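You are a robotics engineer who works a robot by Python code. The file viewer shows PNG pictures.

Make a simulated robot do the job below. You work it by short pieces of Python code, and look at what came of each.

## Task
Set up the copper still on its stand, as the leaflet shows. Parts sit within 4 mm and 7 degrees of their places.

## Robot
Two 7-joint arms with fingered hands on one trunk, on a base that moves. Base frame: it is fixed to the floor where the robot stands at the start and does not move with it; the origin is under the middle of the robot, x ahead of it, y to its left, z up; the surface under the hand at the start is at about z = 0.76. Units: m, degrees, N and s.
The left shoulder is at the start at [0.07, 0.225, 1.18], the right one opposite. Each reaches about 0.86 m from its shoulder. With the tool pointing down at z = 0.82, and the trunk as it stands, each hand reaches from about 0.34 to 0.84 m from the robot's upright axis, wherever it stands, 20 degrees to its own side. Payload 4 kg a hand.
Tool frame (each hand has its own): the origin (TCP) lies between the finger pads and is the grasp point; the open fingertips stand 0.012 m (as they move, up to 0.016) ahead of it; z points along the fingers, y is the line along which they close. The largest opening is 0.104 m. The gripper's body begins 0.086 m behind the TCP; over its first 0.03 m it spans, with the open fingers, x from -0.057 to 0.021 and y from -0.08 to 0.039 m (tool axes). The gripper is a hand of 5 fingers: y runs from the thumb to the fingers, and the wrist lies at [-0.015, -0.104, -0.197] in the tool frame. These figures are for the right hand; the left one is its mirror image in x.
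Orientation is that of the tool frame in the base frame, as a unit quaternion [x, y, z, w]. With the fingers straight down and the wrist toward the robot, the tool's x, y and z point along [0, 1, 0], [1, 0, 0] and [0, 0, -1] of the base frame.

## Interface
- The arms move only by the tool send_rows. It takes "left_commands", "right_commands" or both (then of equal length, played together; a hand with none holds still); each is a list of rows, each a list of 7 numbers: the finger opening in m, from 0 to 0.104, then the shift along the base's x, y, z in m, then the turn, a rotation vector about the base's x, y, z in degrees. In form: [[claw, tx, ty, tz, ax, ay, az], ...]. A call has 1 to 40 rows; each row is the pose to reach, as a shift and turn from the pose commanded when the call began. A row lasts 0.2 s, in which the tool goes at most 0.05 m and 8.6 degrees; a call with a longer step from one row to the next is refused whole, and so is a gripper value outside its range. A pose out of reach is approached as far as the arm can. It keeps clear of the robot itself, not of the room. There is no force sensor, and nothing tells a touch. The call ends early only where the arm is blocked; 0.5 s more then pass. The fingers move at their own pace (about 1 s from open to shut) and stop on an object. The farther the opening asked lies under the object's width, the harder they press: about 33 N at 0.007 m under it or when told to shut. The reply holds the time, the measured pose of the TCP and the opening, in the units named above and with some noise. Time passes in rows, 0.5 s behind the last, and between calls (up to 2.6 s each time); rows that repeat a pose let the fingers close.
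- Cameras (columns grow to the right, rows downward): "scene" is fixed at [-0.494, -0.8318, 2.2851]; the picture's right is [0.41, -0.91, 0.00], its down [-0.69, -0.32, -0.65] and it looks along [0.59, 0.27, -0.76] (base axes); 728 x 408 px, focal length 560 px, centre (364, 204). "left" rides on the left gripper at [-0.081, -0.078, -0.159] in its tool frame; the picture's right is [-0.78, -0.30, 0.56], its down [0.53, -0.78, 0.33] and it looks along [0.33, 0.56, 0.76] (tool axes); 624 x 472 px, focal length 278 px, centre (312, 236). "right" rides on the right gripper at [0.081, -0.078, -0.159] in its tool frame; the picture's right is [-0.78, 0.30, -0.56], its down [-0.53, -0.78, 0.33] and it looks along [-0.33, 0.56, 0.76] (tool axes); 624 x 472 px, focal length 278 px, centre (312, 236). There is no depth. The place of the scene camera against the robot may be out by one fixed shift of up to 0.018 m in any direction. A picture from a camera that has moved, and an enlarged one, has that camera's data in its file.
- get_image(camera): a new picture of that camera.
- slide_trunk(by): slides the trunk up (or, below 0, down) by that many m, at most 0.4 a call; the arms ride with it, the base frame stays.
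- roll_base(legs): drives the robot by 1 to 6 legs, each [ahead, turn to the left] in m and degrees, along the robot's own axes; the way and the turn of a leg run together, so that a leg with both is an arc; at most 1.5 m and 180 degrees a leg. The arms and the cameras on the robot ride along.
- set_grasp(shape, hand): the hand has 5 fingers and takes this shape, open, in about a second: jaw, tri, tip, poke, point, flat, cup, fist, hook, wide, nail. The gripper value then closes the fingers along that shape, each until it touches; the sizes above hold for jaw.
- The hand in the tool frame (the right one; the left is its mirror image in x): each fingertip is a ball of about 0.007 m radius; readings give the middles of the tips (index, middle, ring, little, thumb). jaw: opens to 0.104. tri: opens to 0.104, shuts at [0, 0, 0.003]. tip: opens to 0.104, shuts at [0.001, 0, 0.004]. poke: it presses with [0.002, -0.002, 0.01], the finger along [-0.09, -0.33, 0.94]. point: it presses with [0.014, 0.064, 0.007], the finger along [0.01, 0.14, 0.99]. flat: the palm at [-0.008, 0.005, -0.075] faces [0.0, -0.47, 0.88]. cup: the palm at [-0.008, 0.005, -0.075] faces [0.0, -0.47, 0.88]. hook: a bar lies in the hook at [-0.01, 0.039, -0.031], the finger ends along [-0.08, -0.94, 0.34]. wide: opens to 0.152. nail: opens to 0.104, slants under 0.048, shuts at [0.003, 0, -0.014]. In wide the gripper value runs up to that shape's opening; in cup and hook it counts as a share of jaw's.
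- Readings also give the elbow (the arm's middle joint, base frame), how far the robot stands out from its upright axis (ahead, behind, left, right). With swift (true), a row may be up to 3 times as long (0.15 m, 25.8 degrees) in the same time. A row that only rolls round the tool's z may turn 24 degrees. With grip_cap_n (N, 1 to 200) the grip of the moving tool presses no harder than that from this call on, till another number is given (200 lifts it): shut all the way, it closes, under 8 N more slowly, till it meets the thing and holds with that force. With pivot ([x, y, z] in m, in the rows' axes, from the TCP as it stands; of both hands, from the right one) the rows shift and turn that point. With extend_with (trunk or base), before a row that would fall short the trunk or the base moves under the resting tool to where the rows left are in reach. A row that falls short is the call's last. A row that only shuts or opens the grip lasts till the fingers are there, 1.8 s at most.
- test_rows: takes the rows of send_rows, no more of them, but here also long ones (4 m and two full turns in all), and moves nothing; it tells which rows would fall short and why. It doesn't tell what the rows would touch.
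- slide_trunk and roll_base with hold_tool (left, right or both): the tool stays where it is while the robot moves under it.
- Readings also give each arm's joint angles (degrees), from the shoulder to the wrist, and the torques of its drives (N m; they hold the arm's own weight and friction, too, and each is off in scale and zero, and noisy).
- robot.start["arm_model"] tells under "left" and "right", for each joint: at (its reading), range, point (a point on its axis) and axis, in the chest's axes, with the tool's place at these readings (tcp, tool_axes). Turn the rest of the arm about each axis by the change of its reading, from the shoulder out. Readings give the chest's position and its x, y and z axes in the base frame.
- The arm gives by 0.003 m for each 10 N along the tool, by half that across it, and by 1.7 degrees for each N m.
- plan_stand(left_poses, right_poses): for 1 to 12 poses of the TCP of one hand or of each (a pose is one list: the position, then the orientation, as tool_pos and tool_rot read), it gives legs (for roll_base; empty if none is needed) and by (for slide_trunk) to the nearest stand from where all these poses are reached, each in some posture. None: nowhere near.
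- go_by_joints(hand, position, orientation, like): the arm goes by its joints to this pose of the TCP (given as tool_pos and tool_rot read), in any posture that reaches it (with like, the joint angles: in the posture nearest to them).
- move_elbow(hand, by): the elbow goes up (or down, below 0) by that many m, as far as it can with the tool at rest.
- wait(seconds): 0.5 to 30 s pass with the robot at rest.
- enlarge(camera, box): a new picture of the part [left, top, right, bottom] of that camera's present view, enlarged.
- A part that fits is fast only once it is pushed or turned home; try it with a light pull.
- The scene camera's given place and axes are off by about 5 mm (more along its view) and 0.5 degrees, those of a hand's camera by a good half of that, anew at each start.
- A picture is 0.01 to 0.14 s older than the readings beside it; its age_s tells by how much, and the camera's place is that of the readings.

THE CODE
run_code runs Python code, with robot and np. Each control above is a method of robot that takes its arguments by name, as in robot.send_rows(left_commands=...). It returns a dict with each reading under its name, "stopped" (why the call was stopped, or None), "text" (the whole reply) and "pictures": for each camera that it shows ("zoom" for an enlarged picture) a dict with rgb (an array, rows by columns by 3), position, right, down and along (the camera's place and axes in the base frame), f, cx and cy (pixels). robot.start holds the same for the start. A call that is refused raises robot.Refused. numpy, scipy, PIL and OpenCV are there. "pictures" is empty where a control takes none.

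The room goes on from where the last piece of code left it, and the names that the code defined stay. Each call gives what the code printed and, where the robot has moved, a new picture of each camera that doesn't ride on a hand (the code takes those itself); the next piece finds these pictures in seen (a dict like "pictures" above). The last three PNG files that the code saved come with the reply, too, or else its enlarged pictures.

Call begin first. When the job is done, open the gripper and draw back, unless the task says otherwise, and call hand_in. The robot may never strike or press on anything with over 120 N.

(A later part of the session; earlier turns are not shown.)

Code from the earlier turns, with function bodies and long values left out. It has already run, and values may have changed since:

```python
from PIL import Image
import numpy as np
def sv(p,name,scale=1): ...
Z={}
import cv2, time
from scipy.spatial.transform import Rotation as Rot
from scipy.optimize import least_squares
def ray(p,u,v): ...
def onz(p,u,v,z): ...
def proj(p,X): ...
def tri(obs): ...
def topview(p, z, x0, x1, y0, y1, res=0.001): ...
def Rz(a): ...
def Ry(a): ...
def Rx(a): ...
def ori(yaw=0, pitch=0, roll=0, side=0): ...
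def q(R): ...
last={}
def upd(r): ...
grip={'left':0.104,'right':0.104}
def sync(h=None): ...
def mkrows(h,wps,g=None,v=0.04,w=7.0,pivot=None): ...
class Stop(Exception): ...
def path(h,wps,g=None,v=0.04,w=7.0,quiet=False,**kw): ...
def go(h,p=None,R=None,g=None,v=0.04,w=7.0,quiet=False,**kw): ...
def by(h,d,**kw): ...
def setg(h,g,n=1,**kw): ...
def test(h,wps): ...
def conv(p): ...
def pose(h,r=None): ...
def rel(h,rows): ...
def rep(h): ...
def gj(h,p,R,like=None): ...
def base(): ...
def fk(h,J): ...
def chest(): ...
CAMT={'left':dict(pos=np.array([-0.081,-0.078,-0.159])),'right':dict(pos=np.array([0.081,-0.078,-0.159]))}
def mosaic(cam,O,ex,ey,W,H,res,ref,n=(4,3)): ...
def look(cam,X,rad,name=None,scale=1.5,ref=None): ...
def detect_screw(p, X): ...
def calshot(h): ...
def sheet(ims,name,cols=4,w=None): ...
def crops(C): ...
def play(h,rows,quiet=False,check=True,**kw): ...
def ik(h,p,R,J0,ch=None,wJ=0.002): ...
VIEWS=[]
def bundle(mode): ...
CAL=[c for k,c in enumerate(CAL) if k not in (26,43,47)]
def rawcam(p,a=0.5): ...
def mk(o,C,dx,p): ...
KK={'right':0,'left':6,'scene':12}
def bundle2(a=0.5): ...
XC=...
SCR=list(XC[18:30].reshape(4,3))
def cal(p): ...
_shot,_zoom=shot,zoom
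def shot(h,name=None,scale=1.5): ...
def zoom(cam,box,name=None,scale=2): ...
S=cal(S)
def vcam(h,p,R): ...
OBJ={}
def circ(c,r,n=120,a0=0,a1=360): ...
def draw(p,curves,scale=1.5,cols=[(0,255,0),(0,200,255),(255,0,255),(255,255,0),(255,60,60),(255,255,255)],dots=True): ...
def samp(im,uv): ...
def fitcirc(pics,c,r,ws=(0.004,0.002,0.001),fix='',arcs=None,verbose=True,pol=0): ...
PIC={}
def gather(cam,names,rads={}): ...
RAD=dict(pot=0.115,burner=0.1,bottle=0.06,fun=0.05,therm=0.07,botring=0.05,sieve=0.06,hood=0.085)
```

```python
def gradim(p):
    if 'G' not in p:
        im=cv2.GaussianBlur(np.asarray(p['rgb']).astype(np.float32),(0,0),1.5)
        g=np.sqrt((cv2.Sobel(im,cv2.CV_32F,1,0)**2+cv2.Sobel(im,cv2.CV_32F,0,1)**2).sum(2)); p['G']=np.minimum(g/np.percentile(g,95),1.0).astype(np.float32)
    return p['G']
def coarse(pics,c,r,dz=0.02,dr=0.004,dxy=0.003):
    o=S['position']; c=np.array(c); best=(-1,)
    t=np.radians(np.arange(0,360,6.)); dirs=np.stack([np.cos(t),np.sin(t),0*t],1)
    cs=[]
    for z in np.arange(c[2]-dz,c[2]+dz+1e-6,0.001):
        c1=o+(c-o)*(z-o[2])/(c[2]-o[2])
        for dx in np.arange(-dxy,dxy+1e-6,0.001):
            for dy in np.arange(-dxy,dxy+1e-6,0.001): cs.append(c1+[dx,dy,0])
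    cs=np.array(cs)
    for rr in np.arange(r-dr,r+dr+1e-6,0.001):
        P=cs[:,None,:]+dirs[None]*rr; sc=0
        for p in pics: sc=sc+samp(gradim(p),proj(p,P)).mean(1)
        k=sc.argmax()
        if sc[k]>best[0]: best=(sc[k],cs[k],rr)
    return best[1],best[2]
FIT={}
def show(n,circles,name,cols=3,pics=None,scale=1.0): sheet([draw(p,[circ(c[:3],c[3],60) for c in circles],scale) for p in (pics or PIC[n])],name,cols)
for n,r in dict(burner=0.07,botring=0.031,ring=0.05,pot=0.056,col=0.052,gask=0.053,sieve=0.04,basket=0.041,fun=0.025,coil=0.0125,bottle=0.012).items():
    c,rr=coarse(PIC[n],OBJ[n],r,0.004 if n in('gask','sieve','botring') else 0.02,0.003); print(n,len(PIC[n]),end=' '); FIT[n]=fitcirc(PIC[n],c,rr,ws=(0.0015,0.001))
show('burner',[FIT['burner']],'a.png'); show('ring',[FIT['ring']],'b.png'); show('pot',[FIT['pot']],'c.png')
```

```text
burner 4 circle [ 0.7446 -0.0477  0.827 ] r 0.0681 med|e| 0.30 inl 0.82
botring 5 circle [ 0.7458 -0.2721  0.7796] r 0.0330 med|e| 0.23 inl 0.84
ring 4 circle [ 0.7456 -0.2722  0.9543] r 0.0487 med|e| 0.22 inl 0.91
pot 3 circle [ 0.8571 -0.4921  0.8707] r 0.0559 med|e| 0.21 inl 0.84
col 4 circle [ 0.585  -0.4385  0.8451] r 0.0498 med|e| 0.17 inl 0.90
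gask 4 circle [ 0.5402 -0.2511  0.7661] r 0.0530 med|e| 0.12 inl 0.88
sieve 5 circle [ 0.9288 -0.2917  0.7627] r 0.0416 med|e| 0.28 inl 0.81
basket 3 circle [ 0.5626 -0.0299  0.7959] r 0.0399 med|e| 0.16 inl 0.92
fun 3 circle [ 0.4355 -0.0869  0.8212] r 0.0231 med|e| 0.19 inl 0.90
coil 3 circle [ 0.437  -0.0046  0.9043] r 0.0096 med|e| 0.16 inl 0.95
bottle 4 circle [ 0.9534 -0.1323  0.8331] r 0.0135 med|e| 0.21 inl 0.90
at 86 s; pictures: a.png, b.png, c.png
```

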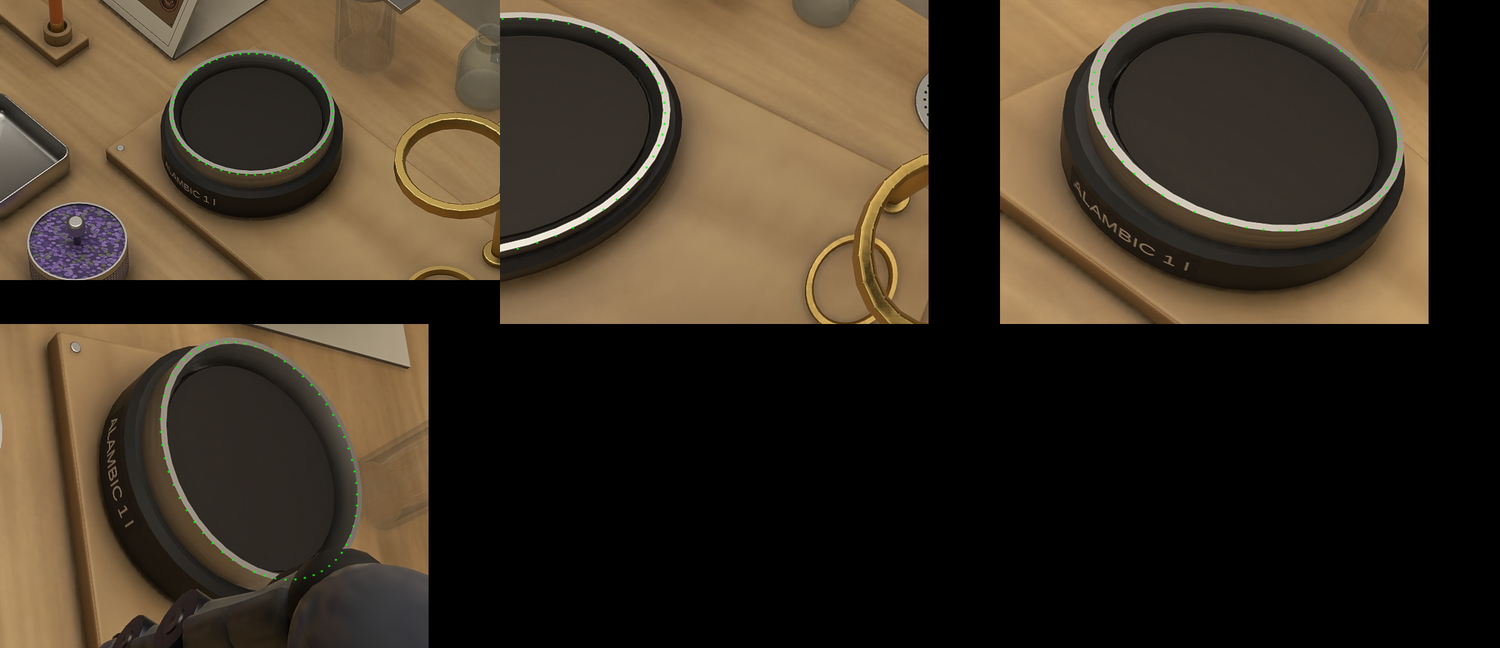

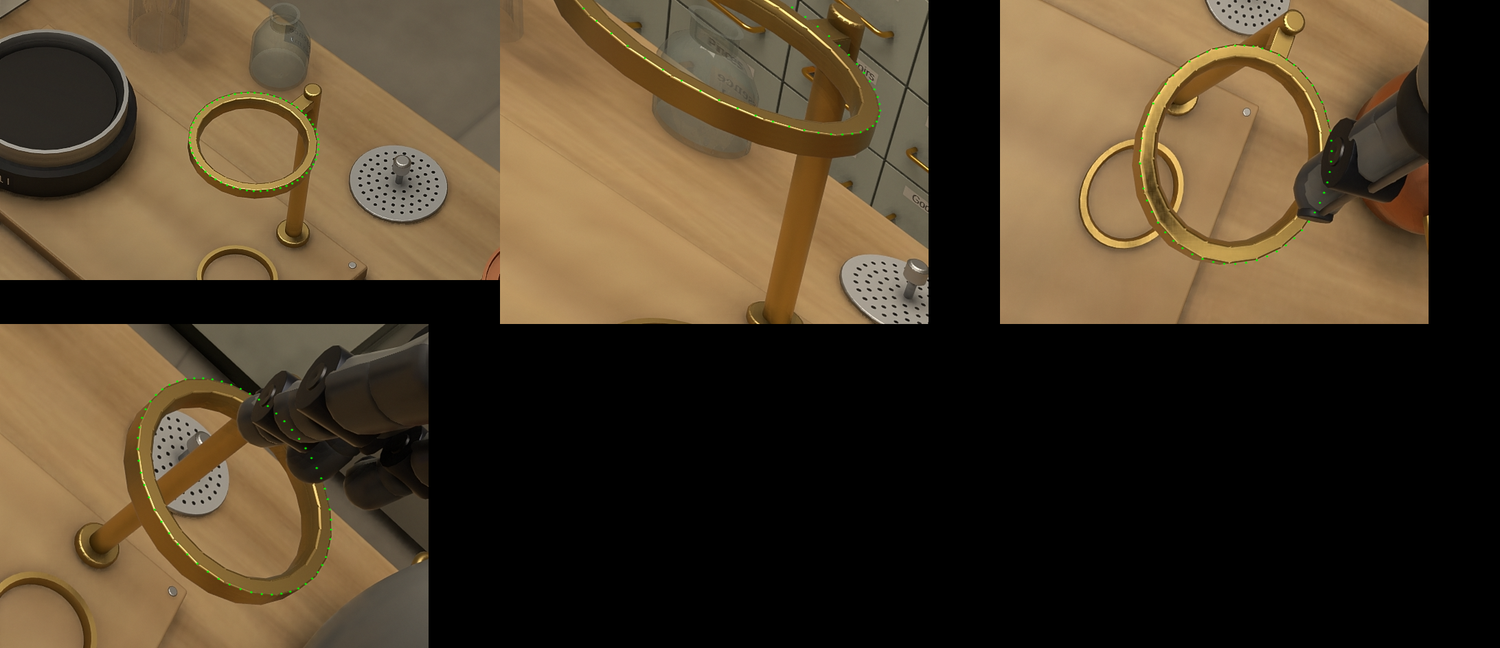

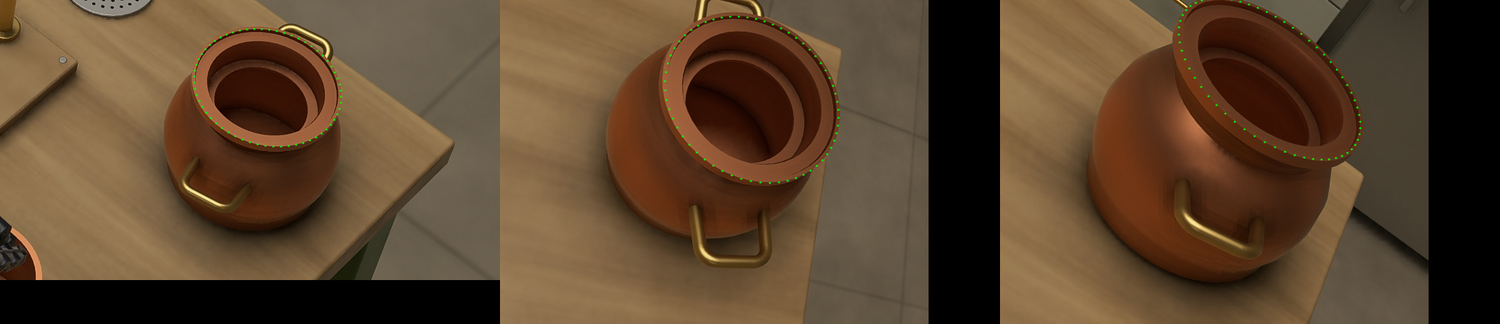

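```python
from scipy.ndimage import maximum_filter
def hough(pics,c,rr,zr,step=0.0005,top=14):
    rs=np.arange(rr[0],rr[1],step); zs=np.arange(zr[0],zr[1],step)
    t=np.radians(np.arange(0,360,4.)); dirs=np.stack([np.cos(t),np.sin(t),0*t],1); tan=np.stack([-np.sin(t),np.cos(t),0*t],1)
    M=np.zeros((len(zs),len(rs)))
    for p in pics:
        im=cv2.GaussianBlur(np.log(np.asarray(p['rgb']).astype(np.float32)+15),(0,0),1.0)
        gx=cv2.Sobel(im,cv2.CV_32F,1,0); gy=cv2.Sobel(im,cv2.CV_32F,0,1)
        for i,z in enumerate(zs):
            P=np.array([c[0],c[1],z])+rs[:,None,None]*dirs[None]; uv=proj(p,P); T=proj(p,P+tan*1e-4)-uv; T/=np.linalg.norm(T,axis=-1,keepdims=True)+1e-12
            a=samp(gx,uv); b=samp(gy,uv)
            gn=np.linalg.norm(a*(-T[...,1:2])+b*T[...,0:1],axis=-1); gt=np.linalg.norm(a*T[...,0:1]+b*T[...,1:2],axis=-1)
            M[i]+=np.sqrt(np.clip(gn-3*gt,0,1.5)).mean(1)
    M/=len(pics); pk=np.argwhere((M==maximum_filter(M,5))); pk=sorted(pk,key=lambda k:-M[k[0],k[1]])[:top]
    return [(round(rs[j]*1000,1),round(zs[i]*1000,1),round(M[i,j],2)) for i,j in pk]
def pr(L): print(' '.join('(r%.1f z%.1f %.2f)'%l for l in L))
for n,rr,zr in [('burner',(0.05,0.085),(0.77,0.835)),('ring',(0.035,0.055),(0.935,0.96)),('botring',(0.022,0.04),(0.77,0.79)),('pot',(0.03,0.075),(0.755,0.88)),('col',(0.025,0.062),(0.755,0.85)),('gask',(0.04,0.058),(0.755,0.775)),('sieve',(0.003,0.045),(0.755,0.8)),('basket',(0.003,0.045),(0.755,0.835)),('fun',(0.003,0.03),(0.78,0.83)),('bottle',(0.005,0.03),(0.755,0.84))]:
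    print(n); pr(hough(PIC[n],FIT[n],rr,zr,top=10))
show('col',[FIT['col']],'a.png',2); show('bottle',[FIT['bottle']],'b.png',2); 
sheet([p['rgb'] for n in ('fun','therm','coil') for p in PIC[n]],'c.png',3)
```

```text
burner
(r66.0 z829.5 0.98) (r59.5 z817.5 0.87) (r68.0 z826.5 0.83) (r69.5 z829.5 0.82) (r61.5 z820.5 0.66) (r77.5 z807.5 0.65) (r70.0 z812.5 0.55) (r74.0 z820.5 0.54) (r67.5 z809.0 0.52) (r69.5 z834.0 0.51)
ring
(r42.0 z954.0 0.73) (r48.5 z953.5 0.72) (r40.5 z944.5 0.61) (r49.0 z944.5 0.58) (r44.5 z950.5 0.52) (r39.0 z947.5 0.48) (r44.0 z939.5 0.44) (r44.5 z958.5 0.31) (r46.0 z959.0 0.31) (r52.5 z959.5 0.24)
botring
(r33.0 z779.5 0.76) (r27.0 z775.5 0.71) (r29.5 z779.5 0.70) (r33.0 z775.0 0.65) (r29.0 z771.5 0.57) (r28.5 z783.0 0.52) (r30.0 z788.0 0.28)
pot
(r56.0 z870.5 0.96) (r44.5 z869.0 0.88) (r54.5 z868.5 0.86) (r35.5 z847.0 0.64) (r53.0 z874.0 0.62) (r43.5 z846.5 0.58) (r49.0 z876.0 0.58) (r45.5 z845.0 0.54) (r41.5 z850.0 0.51) (r40.0 z841.0 0.50)
col
(r45.5 z845.0 0.75) (r47.0 z780.0 0.56) (r49.5 z845.0 0.54) (r31.0 z782.0 0.48) (r52.5 z777.0 0.48) (r52.5 z773.5 0.46) (r51.5 z771.0 0.43) (r47.5 z840.5 0.42) (r46.5 z849.0 0.41) (r30.5 z787.0 0.41)
gask
(r53.0 z766.0 0.76) (r43.5 z764.5 0.73) (r44.0 z767.5 0.70) (r47.5 z755.0 0.42) (r49.5 z755.0 0.34) (r51.5 z755.0 0.34) (r49.5 z775.0 0.23) (r48.5 z767.0 0.01)
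sieve
(r41.5 z762.5 0.75) (r5.5 z793.0 0.48) (r7.0 z791.0 0.46) (r41.0 z757.5 0.41) (r39.0 z759.0 0.40) (r3.0 z765.0 0.32) (r6.0 z763.5 0.26) (r35.5 z773.0 0.21) (r7.0 z780.5 0.21) (r4.0 z788.5 0.19)
basket
(r40.0 z796.0 1.08) (r5.5 z822.0 0.88) (r37.0 z787.5 0.38) (r41.0 z755.0 0.38) (r3.0 z794.0 0.37) (r43.0 z758.5 0.35) (r42.0 z762.0 0.31) (r30.0 z810.0 0.31) (r44.5 z762.0 0.31) (r27.5 z813.0 0.27)
fun
(r23.0 z821.5 1.04) (r22.5 z815.0 0.63) (r23.5 z813.0 0.62) (r27.5 z806.5 0.38) (r26.5 z809.5 0.37) (r25.5 z806.0 0.36) (r3.0 z795.5 0.34) (r19.0 z806.0 0.33) (r18.5 z804.0 0.31) (r18.5 z795.0 0.30)
bottle
(r13.5 z833.0 0.52) (r11.0 z833.0 0.40) (r26.0 z760.0 0.33) (r12.0 z820.5 0.30) (r24.0 z763.0 0.30) (r24.0 z757.5 0.30) (r9.5 z819.0 0.26) (r26.0 z798.5 0.20) (r24.0 z797.0 0.20) (r27.0 z769.0 0.19)
at 86 s; pictures: a.png, b.png, c.png
```

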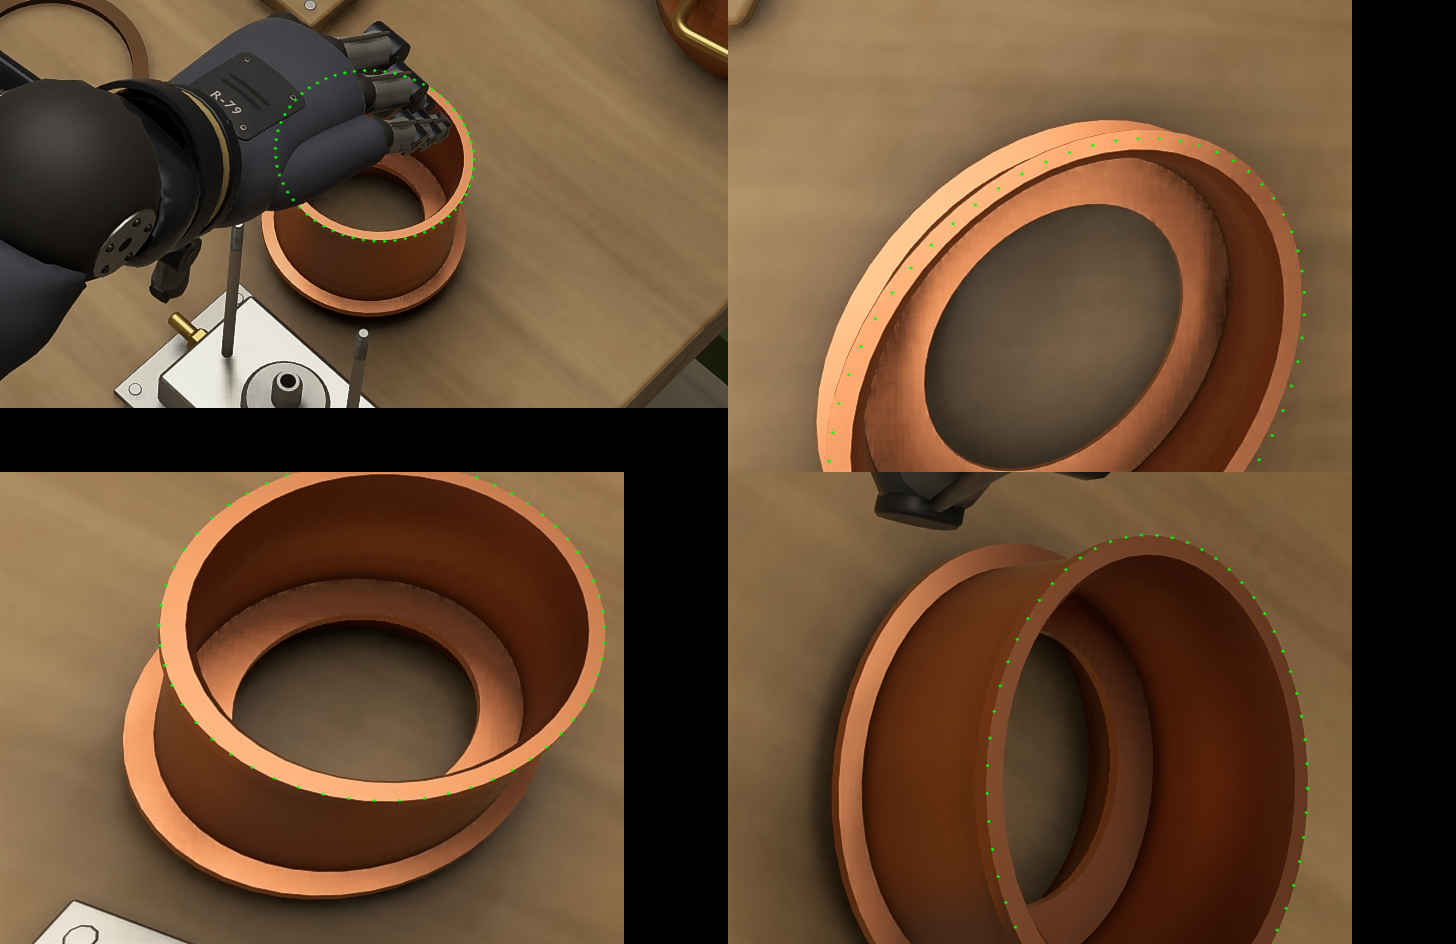

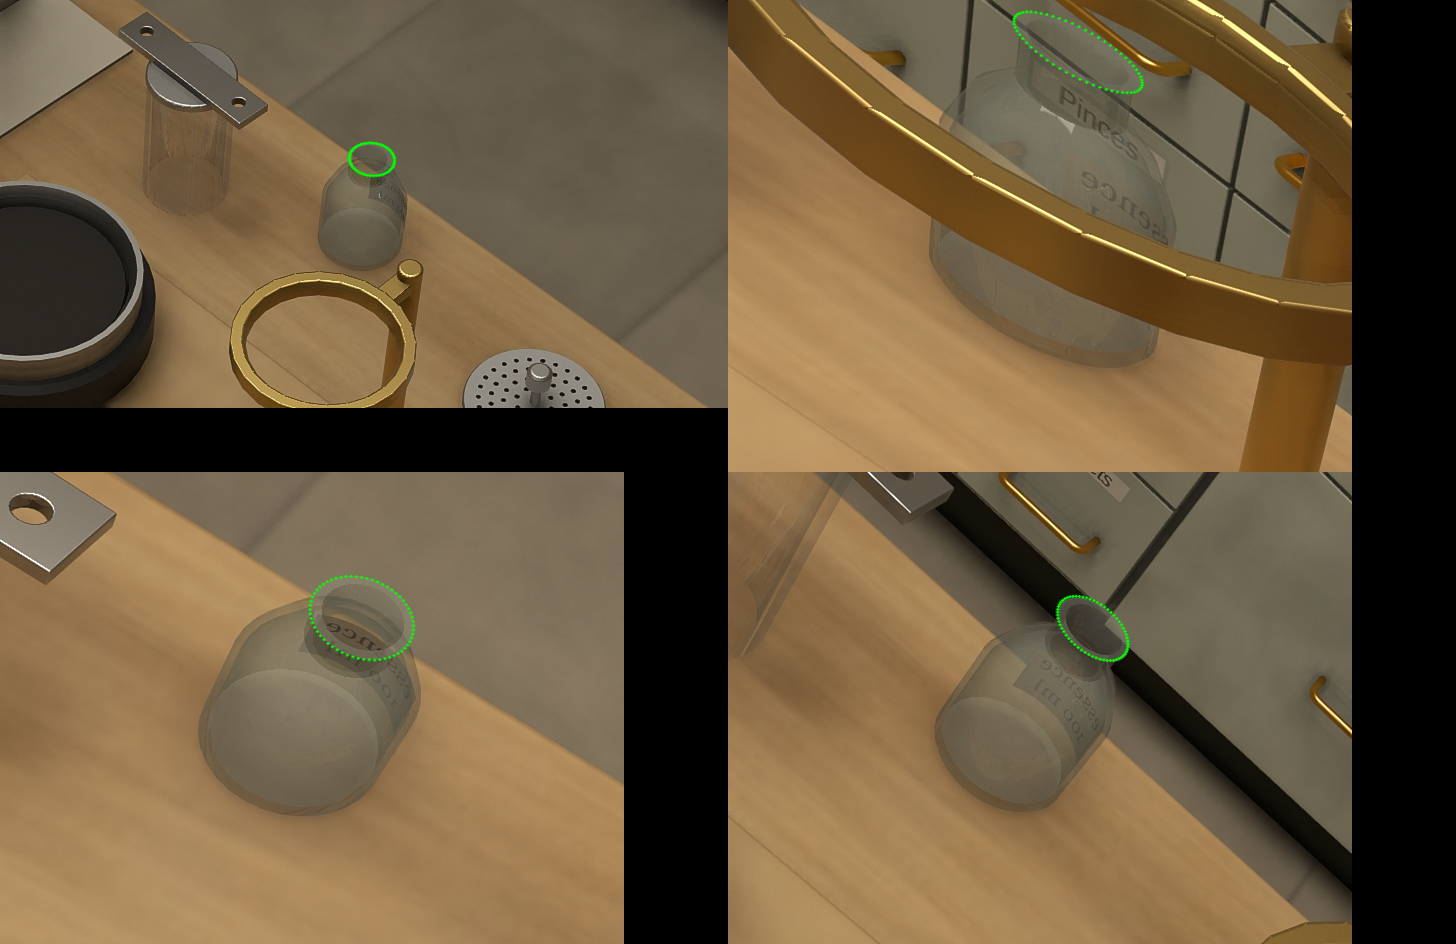

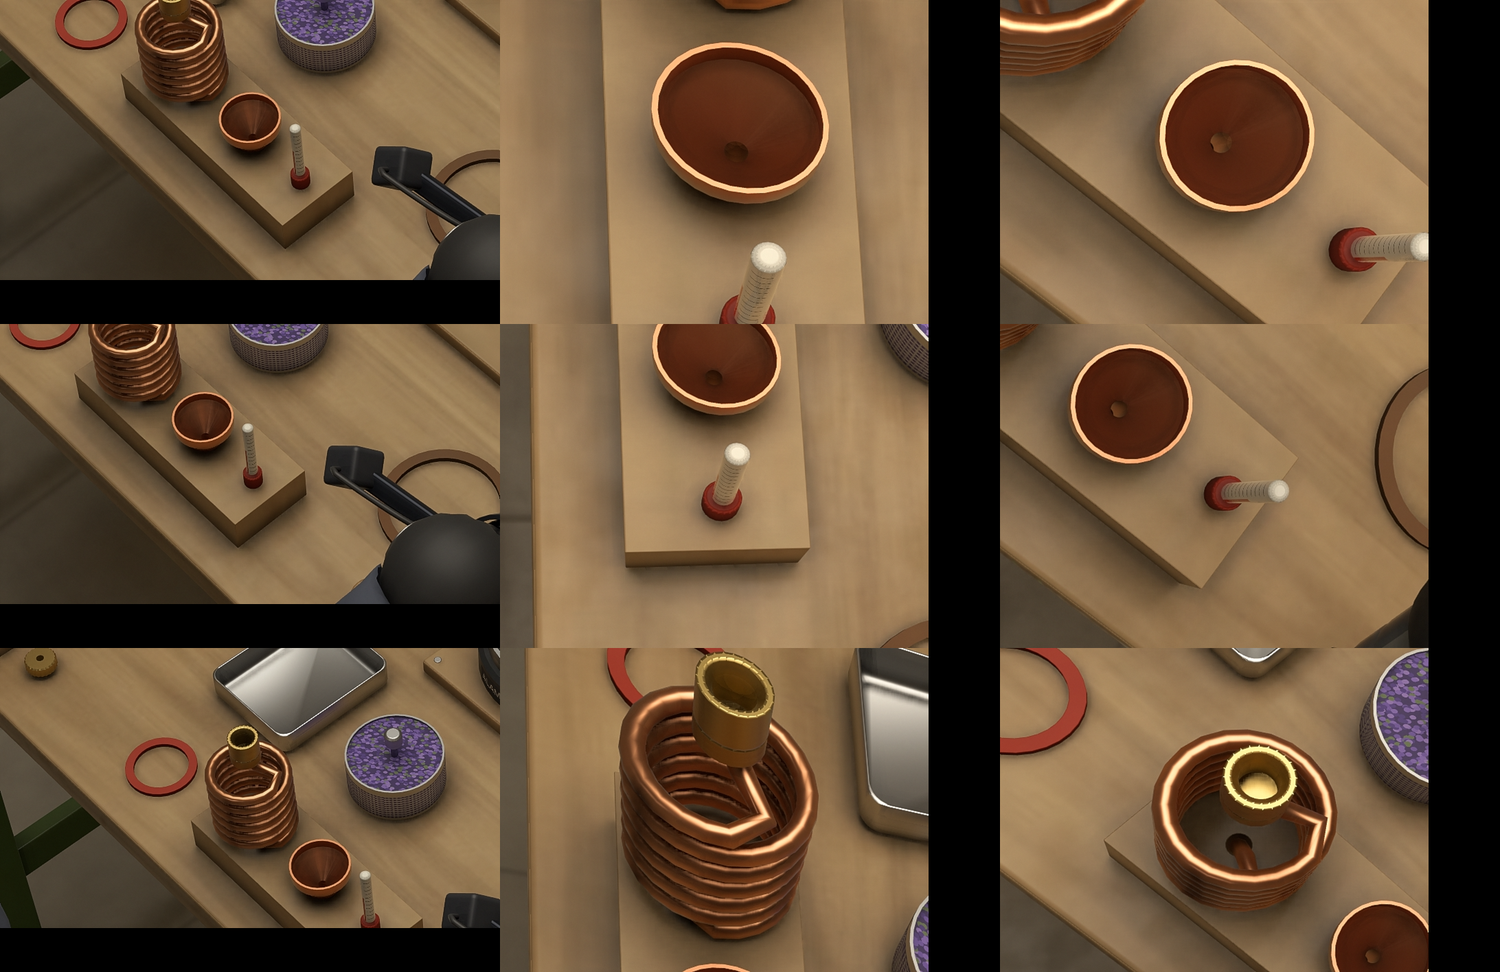

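```python
go('right',[0.45,-0.4,1.05],ori(10,5))
P,R=[0.5,0.33,1.08],ori(0,5)
J,ep,er=ik('left',P,R,[20,45,-15,115,36,-80,35]); print(J,ep)
gj('left',P,R,like=J)
upd(robot.wait(seconds=0.5)); shot('left','a.png'); gather('left',['bucket','hood','pipeA','pipeB'],RAD)
go('left',[0.6,0.52,1.03],ori(0,0)); upd(robot.wait(seconds=0.5)); shot('left','b.png'); gather('left',['bucket','hood','pipeA','pipeB'],RAD)
go('left',[0.45,0.5,0.95],ori(0,20)); upd(robot.wait(seconds=0.5)); shot('left','c.png'); gather('left',['bucket','hood','pipeA','pipeB'],RAD)
```

```text
right pos [ 0.4502 -0.3999  1.0495] err mm [ 0.2  0.1 -0.5] rot err [-0.   0.1  0.2] gap 0.1036 J [-2.9, 104.7, -27.4, 121.3, 48.8, -20.7, 51.5] elb [ 0.0987 -0.5444  1.4075]
[ 14.1306  53.0221  -8.7326 123.1595  40.0651 -79.0551  30.864 ] 0.002163004958530027
left pos [0.5    0.3293 1.0795] err mm [ 0.  -0.7 -0.5] rot err [ 0.1 -0.1  0. ] gap 0.1037 J [14.1, 53.5, -9.1, 123.1, 40.1, -78.5, 31.3] elb [0.1302 0.4918 1.1476]
left pos [0.5976 0.5216 1.0317] err mm [-2.4  1.6  1.7] rot err [-0.1  0.1 -0. ] gap 0.1037 J [33.7, 52.0, -13.2, 72.2, 56.5, -65.8, -7.6] elb [0.1936 0.4851 1.1728]
left pos [0.4483 0.5011 0.9502] err mm [-1.7  1.1  0.2] rot err [ 0.  -0.4  0.1] gap 0.1037 J [-29.3, 48.9, 20.4, 102.4, 60.0, -27.2, -9.2] elb [-0.0242  0.4774  1.1422]
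at 97 s; pictures: scene, a.png, b.png, c.png
```

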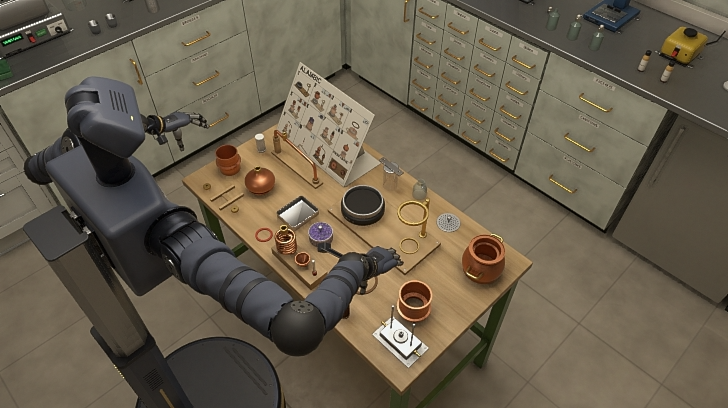

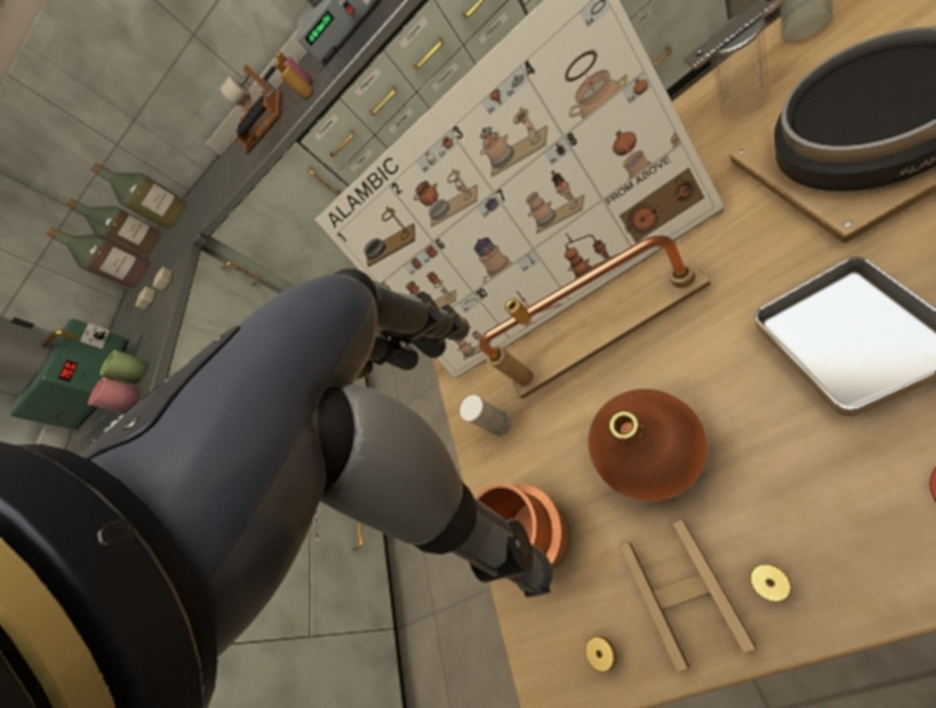

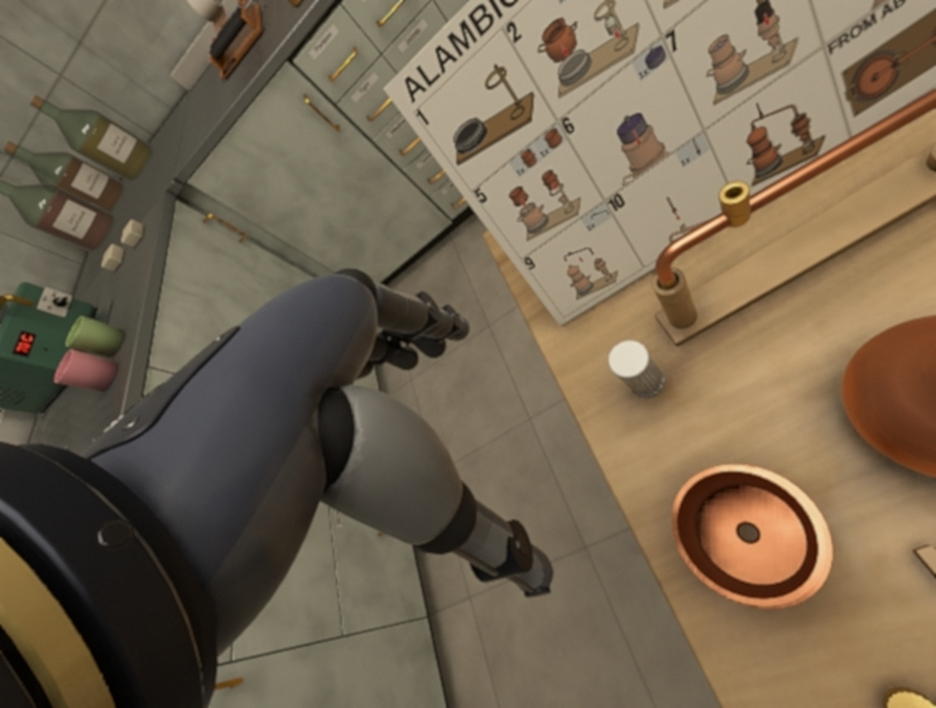

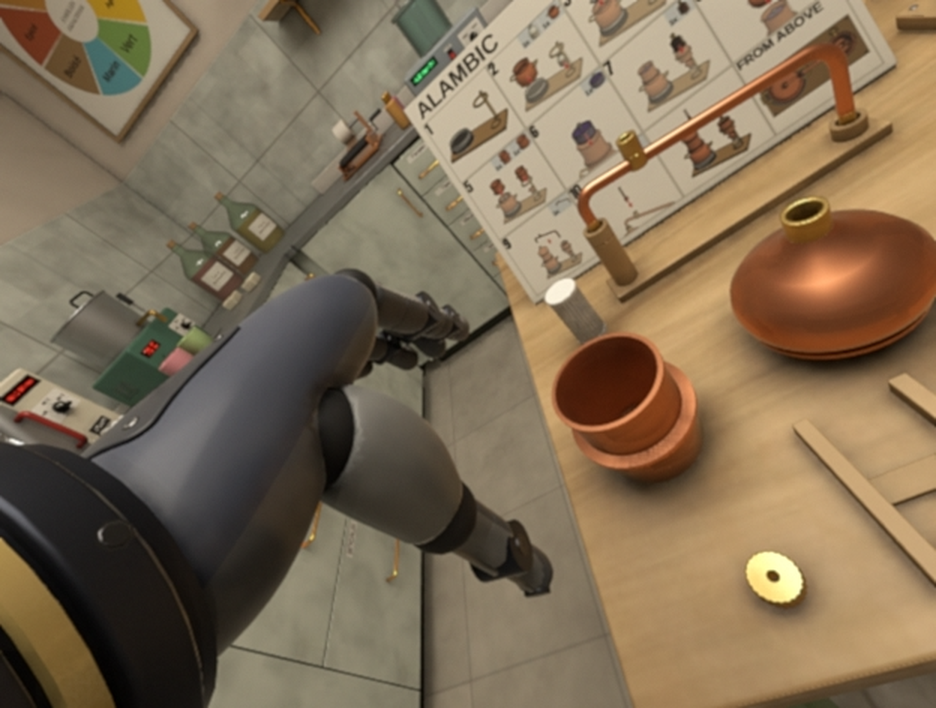

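```python
for n,r in dict(bucket=0.039,hood=0.0125,pipeA=0.012,pipeB=0.012).items():
    c,rr=coarse(PIC[n],OBJ[n],r,0.02,0.003); print(n,len(PIC[n]),end=' '); FIT[n]=fitcirc(PIC[n],c,rr,ws=(0.0015,0.001))
for n,rr,zr in [('bucket',(0.004,0.052),(0.755,0.87)),('hood',(0.005,0.065),(0.755,0.88)),('pipeA',(0.004,0.015),(0.76,0.86)),('pipeB',(0.004,0.015),(0.76,0.82))]:
    print(n); pr(hough(PIC[n],FIT[n],rr,zr,top=10))
sheet([draw(p,[circ(FIT[n][:3],FIT[n][3],40)],1) for n in ('bucket','hood','pipeA') for p in PIC[n]],'a.png',4)
P,R=[0.5,-0.15,1.1],ori(0,0)
J,ep,er=ik('right',P,R,[35,35,-35,115,30,-85,40]); print(J,ep)
go('left',[0.45,0.35,1.1],ori(0,10))
gj('right',P,R,like=J)
TIPS={}
for sh in ('tip','tri','nail','wide','jaw'):
    upd(robot.set_grasp(shape=sh,hand='right')); grip['right']=0.152 if sh=='wide' else 0.104
    print(sh,last['right_finger_gap'],last['right_fingertips'])
    for g in ([0.12,0.1,0.08] if sh=='wide' else [0.08,0.05,0.03,0.012]):
        setg('right',g,quiet=True); print('  ',g,last['right_finger_gap'],last['right_fingertips']); TIPS[sh,g]=np.array(last['right_fingertips'])
```

```text
bucket 4 circle [0.5329 0.4588 0.8504] r 0.0376 med|e| 0.16 inl 0.87
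hood 3 circle [0.5609 0.3036 0.8591] r 0.0094 med|e| 0.12 inl 0.99
pipeA 4 circle [0.7178 0.3986 0.8485] r 0.0089 med|e| 0.13 inl 0.90
pipeB 3 circle [0.7174 0.1738 0.7861] r 0.0089 med|e| 0.10 inl 0.96
bucket
(r37.5 z850.5 0.86) (r39.5 z848.0 0.66) (r41.0 z850.5 0.61) (r47.0 z809.5 0.51) (r39.5 z812.5 0.41) (r36.0 z755.0 0.34) (r37.5 z758.0 0.33) (r37.5 z762.5 0.33) (r38.0 z760.5 0.33) (r43.0 z845.0 0.33)
hood
(r9.0 z859.5 1.16) (r6.5 z855.5 0.57) (r54.5 z804.5 0.57) (r55.5 z801.5 0.55) (r54.0 z786.5 0.47) (r55.0 z788.0 0.46) (r55.5 z792.5 0.41) (r51.0 z773.5 0.40) (r52.5 z779.5 0.40) (r59.5 z793.0 0.36)
pipeA
(r9.0 z848.5 0.72) (r13.0 z848.0 0.52) (r12.5 z772.5 0.48) (r6.0 z846.0 0.31) (r6.0 z844.5 0.31) (r6.0 z840.0 0.26) (r13.0 z832.5 0.24) (r6.0 z850.5 0.24) (r13.0 z835.5 0.23) (r5.5 z856.5 0.18)
pipeB
(r9.0 z786.0 0.93) (r13.0 z772.0 0.67) (r13.0 z786.0 0.60) (r6.0 z781.5 0.41) (r7.0 z763.5 0.28) (r6.0 z787.5 0.26) (r5.0 z766.5 0.25) (r4.5 z787.0 0.23) (r4.0 z761.5 0.23) (r14.5 z789.5 0.22)
[  38.9924   32.39    -37.0785  125.1877   27.262  -104.5259   48.9008] 0.002509774954333166
left pos [0.4515 0.3508 1.1001] err mm [1.5 0.8 0.1] rot err [-0.2 -0.   0.3] gap 0.1037 J [-6.2, 54.6, 11.5, 133.8, 41.8, -74.9, 29.6] elb [0.0645 0.4976 1.1458]
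right pos [ 0.4994 -0.1509  1.1008] err mm [-0.6 -0.9  0.8] rot err [ 0.1 -0.1 -0.3] gap 0.1036 J [41.1, 34.8, -40.1, 125.3, 29.2, -103.0, 52.0] elb [ 0.2679 -0.3994  1.1382]
tip 0.0978 [[0.0003, 0.0583, 0.0016], [-0.0094, -0.0034, -0.0464], [-0.024, -0.0064, -0.0491], [-0.0371, -0.009, -0.0557], [0.0, -0.0584, 0.0019]]
   0.08 0.0802 [[-0.0001, 0.0473, 0.0036], [-0.009, -0.0037, -0.0464], [-0.0251, -0.0069, -0.0548], [-0.0373, -0.0087, -0.0622], [0.0002, -0.0485, 0.0025]]
   0.05 0.0494 [[-0.0005, 0.0323, 0.0039], [-0.009, -0.0037, -0.0464], [-0.0251, -0.0069, -0.0548], [-0.0373, -0.0087, -0.0622], [-0.0004, -0.0326, 0.0029]]
   0.03 0.0295 [[0.0, 0.0207, 0.004], [-0.009, -0.0037, -0.0464], [-0.0251, -0.0069, -0.0548], [-0.0363, -0.0078, -0.0612], [-0.0007, -0.0224, 0.0034]]
   0.012 0.011 [[0.0003, 0.0119, 0.0037], [-0.009, -0.0037, -0.0464], [-0.0251, -0.0069, -0.0548], [-0.0363, -0.0078, -0.0612], [0.0001, -0.0145, 0.0033]]
tri 0.0936 [[0.0074, 0.0572, 0.0031], [-0.009, 0.0541, 0.0043], [-0.0251, -0.0069, -0.0548], [-0.0363, -0.0078, -0.0612], [-0.0003, -0.0581, 0.0018]]
   0.08 0.0785 [[0.0073, 0.0444, 0.0052], [-0.0091, 0.045, 0.0049], [-0.0254, -0.0071, -0.0559], [-0.0363, -0.0081, -0.0629], [0.0003, -0.0426, 0.0037]]
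   0.05 0.046 [[0.0087, 0.0303, 0.0045], [-0.0083, 0.0295, 0.0031], [-0.0254, -0.0071, -0.0559], [-0.0365, -0.0076, -0.0615], [-0.0004, -0.0291, 0.0026]]
   0.03 0.0279 [[0.0084, 0.0215, 0.0037], [-0.0092, 0.0207, 0.004], [-0.0244, -0.0066, -0.0552], [-0.0365, -0.0076, -0.0615], [0.0005, -0.0211, 0.0034]]
   0.012 0.0118 [[0.009, 0.0108, 0.0031], [-0.0094, 0.0112, 0.0021], [-0.0254, -0.0061, -0.0561], [-0.0359, -0.0088, -0.0625], [0.0006, -0.0081, 0.001]]
nail 0.0917 [[0.0009, 0.0581, 0.0018], [-0.0105, -0.0039, -0.044], [-0.0249, -0.0073, -0.0551], [-0.0363, -0.0076, -0.0627], [0.0, -0.0594, 0.0022]]
   0.08 0.0781 [[0.0006, 0.0455, 0.0042], [-0.0086, -0.0034, -0.0479], [-0.0252, -0.0069, -0.0555], [-0.0363, -0.0076, -0.0627], [0.0002, -0.0457, 0.0034]]
   0.05 0.0495 [[0.0011, 0.0322, -0.0136], [-0.0089, -0.0025, -0.0475], [-0.0251, -0.0069, -0.0546], [-0.037, -0.0076, -0.0621], [-0.0005, -0.0333, -0.014]]
   0.03 0.0305 [[0.0022, 0.0217, -0.0138], [-0.0089, -0.0047, -0.047], [-0.0251, -0.0069, -0.0546], [-0.0358, -0.008, -0.0619], [0.0021, -0.0235, -0.015]]
   0.012 0.0117 [[0.0041, 0.0117, -0.0148], [-0.0093, -0.0043, -0.0481], [-0.0253, -0.0074, -0.0557], [-0.0358, -0.008, -0.0619], [0.0034, -0.0113, -0.0157]]
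wide 0.1473 [[0.0042, 0.0814, -0.0137], [-0.0114, 0.0778, -0.0096], [-0.0285, 0.0744, -0.0118], [-0.0463, 0.0698, -0.0293], [-0.0017, -0.0822, -0.0133]]
   0.12 0.121 [[0.0056, 0.0658, -0.0011], [-0.0105, 0.067, -0.0004], [-0.0269, 0.0672, -0.0043], [-0.0423, 0.0649, -0.0246], [-0.0004, -0.0659, -0.0035]]
   0.1 0.0997 [[0.0063, 0.0537, 0.0036], [-0.0115, 0.0567, 0.0048], [-0.0275, 0.0588, -0.0009], [-0.044, 0.0566, -0.0197], [-0.0001, -0.0577, 0.0021]]
   0.08 0.0791 [[0.0062, 0.0477, 0.0042], [-0.0116, 0.0462, 0.0039], [-0.0265, 0.0473, 0.0006], [-0.0422, 0.0481, -0.0143], [-0.0004, -0.0471, 0.0028]]
jaw 0.0956 [[0.0057, 0.0591, 0.0028], [-0.0108, 0.0585, 0.0044], [-0.0264, 0.0592, -0.0002], [-0.0427, 0.0562, -0.0187], [-0.0003, -0.0595, 0.0011]]
   0.08 0.0787 [[0.0061, 0.0441, 0.0052], [-0.0107, 0.0454, 0.0038], [-0.0263, 0.0478, -0.0003], [-0.0427, 0.0493, -0.0148], [-0.0002, -0.0393, 0.004]]
   0.05 0.0482 [[0.0063, 0.0308, 0.0046], [-0.0109, 0.0314, 0.0044], [-0.0272, 0.0326, -0.0001], [-0.0431, 0.0342, -0.0119], [-0.0003, -0.0314, 0.0031]]
   0.03 0.0312 [[0.006, 0.0215, 0.0038], [-0.0108, 0.0225, 0.0039], [-0.0258, 0.0223, -0.0001], [-0.0426, 0.025, -0.0114], [-0.0007, -0.0207, 0.0013]]
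   0.012 0.0118 [[0.0053, 0.0129, 0.0033], [-0.0114, 0.0125, 0.0038], [-0.0273, 0.0129, 0.0009], [-0.0418, 0.0162, -0.0119], [0.0007, -0.0147, 0.0037]]
at 135 s; pictures: scene, a.png
```

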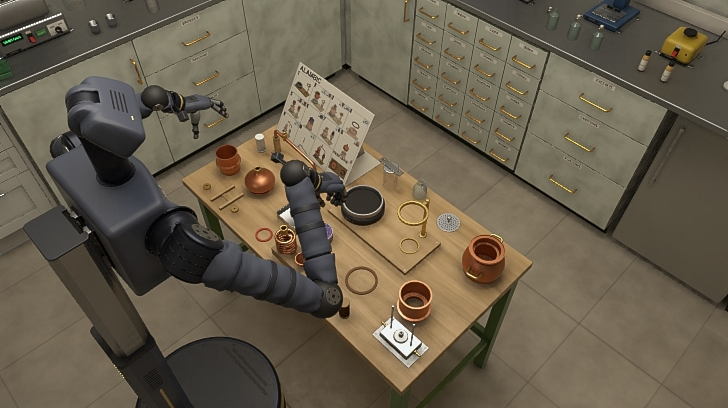

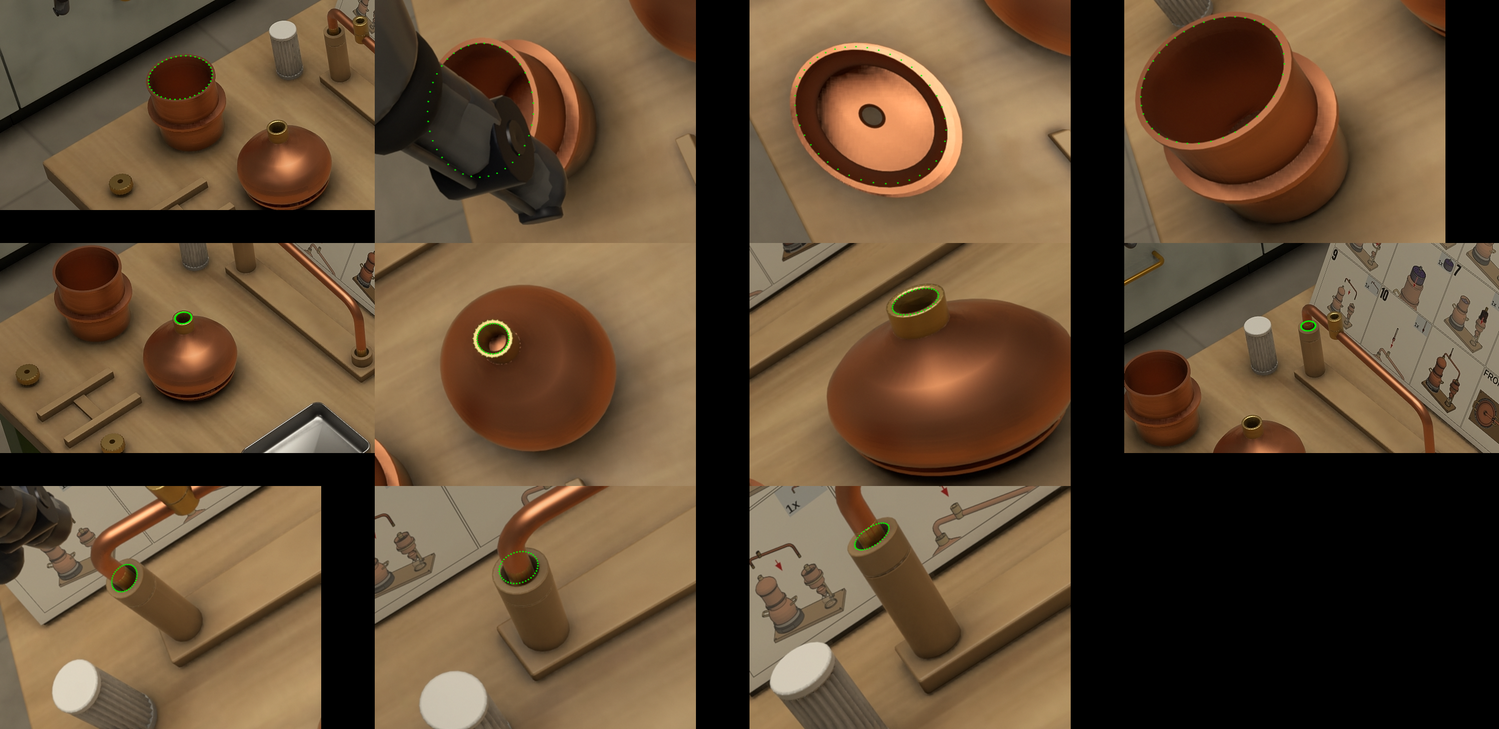

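```python
for P,R in [([0.45,0.17,1.08],ori(-50,40)),([0.45,0.17,1.08],ori(-40,30,0,-20)),([0.4,0.17,1.05],ori(-60,50))]:
    c=vcam('left',P,R); print(c['position'],proj(c,[[0.5,-0.15,1.1],[0.4,-0.165,1.3]]))
go('left',[0.47,0.17,1.05],ori(-60,55))
upd(robot.set_grasp(shape='tip',hand='right')); grip['right']=0.104; setg('right',0.046)
def handgrid(p,h,xplane=0):
    tp,tR=pose(h); cs=[]
    for z in np.arange(-0.2,0.021,0.02):
        for y in np.arange(-0.14,0.081,0.02): cs.append(tp+tR@[xplane,y,z])
    return [np.array(cs),tp]
p=look('left',[0.46,-0.15,1.18],0.17); Image.fromarray(draw(p,handgrid(p,'right'),2)).save('a.png')
go('right',[0.5,-0.15,1.1],ori(80,0))
p=look('left',[0.5,-0.19,1.18],0.17)
tp,tR=pose('right'); cs=[tp+tR@[x,0,z] for z in np.arange(-0.2,0.021,0.02) for x in np.arange(-0.08,0.101,0.02)]
Image.fromarray(draw(p,[np.array(cs),tp],2)).save('b.png')
look('scene',[0.5,-0.19,1.2],0.16,'c.png',2);
```

```text
[0.2886 0.2426 1.1504] [[ 428.5581  107.0116]
 [ 414.7969 -143.9152]]
[0.314  0.233  1.1975] [[ 475.8576  105.2871]
 [ 630.8206 -242.2447]]
[0.2488 0.278  1.0916] [[378.0004 161.174 ]
 [353.3685   0.8138]]
left pos [0.4698 0.1685 1.0516] err mm [-0.2 -1.5  1.6] rot err [-0.2  0.1 -0.4] gap 0.1037 J [-4.0, 31.7, -0.8, 104.2, 118.9, -52.9, -82.0] elb [0.0658 0.3969 1.0546]
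right pos [ 0.4999 -0.1506  1.1006] err mm [ 0.4  0.3 -0.2] rot err [-0.1 -0.1  0.1] gap 0.0411 J [41.2, 34.7, -40.0, 125.3, 29.3, -103.1, 52.0] elb [ 0.2724 -0.3977  1.1348]
right pos [ 0.5021 -0.1484  1.0993] err mm [ 2.1  1.6 -0.7] rot err [ 0.1 -0.1  0.4] gap 0.0448 J [46.9, 41.3, -36.7, 103.5, 84.3, -85.2, -34.8] elb [ 0.2733 -0.4317  1.1728]
at 143 s; pictures: scene, a.png, b.png, c.png
```

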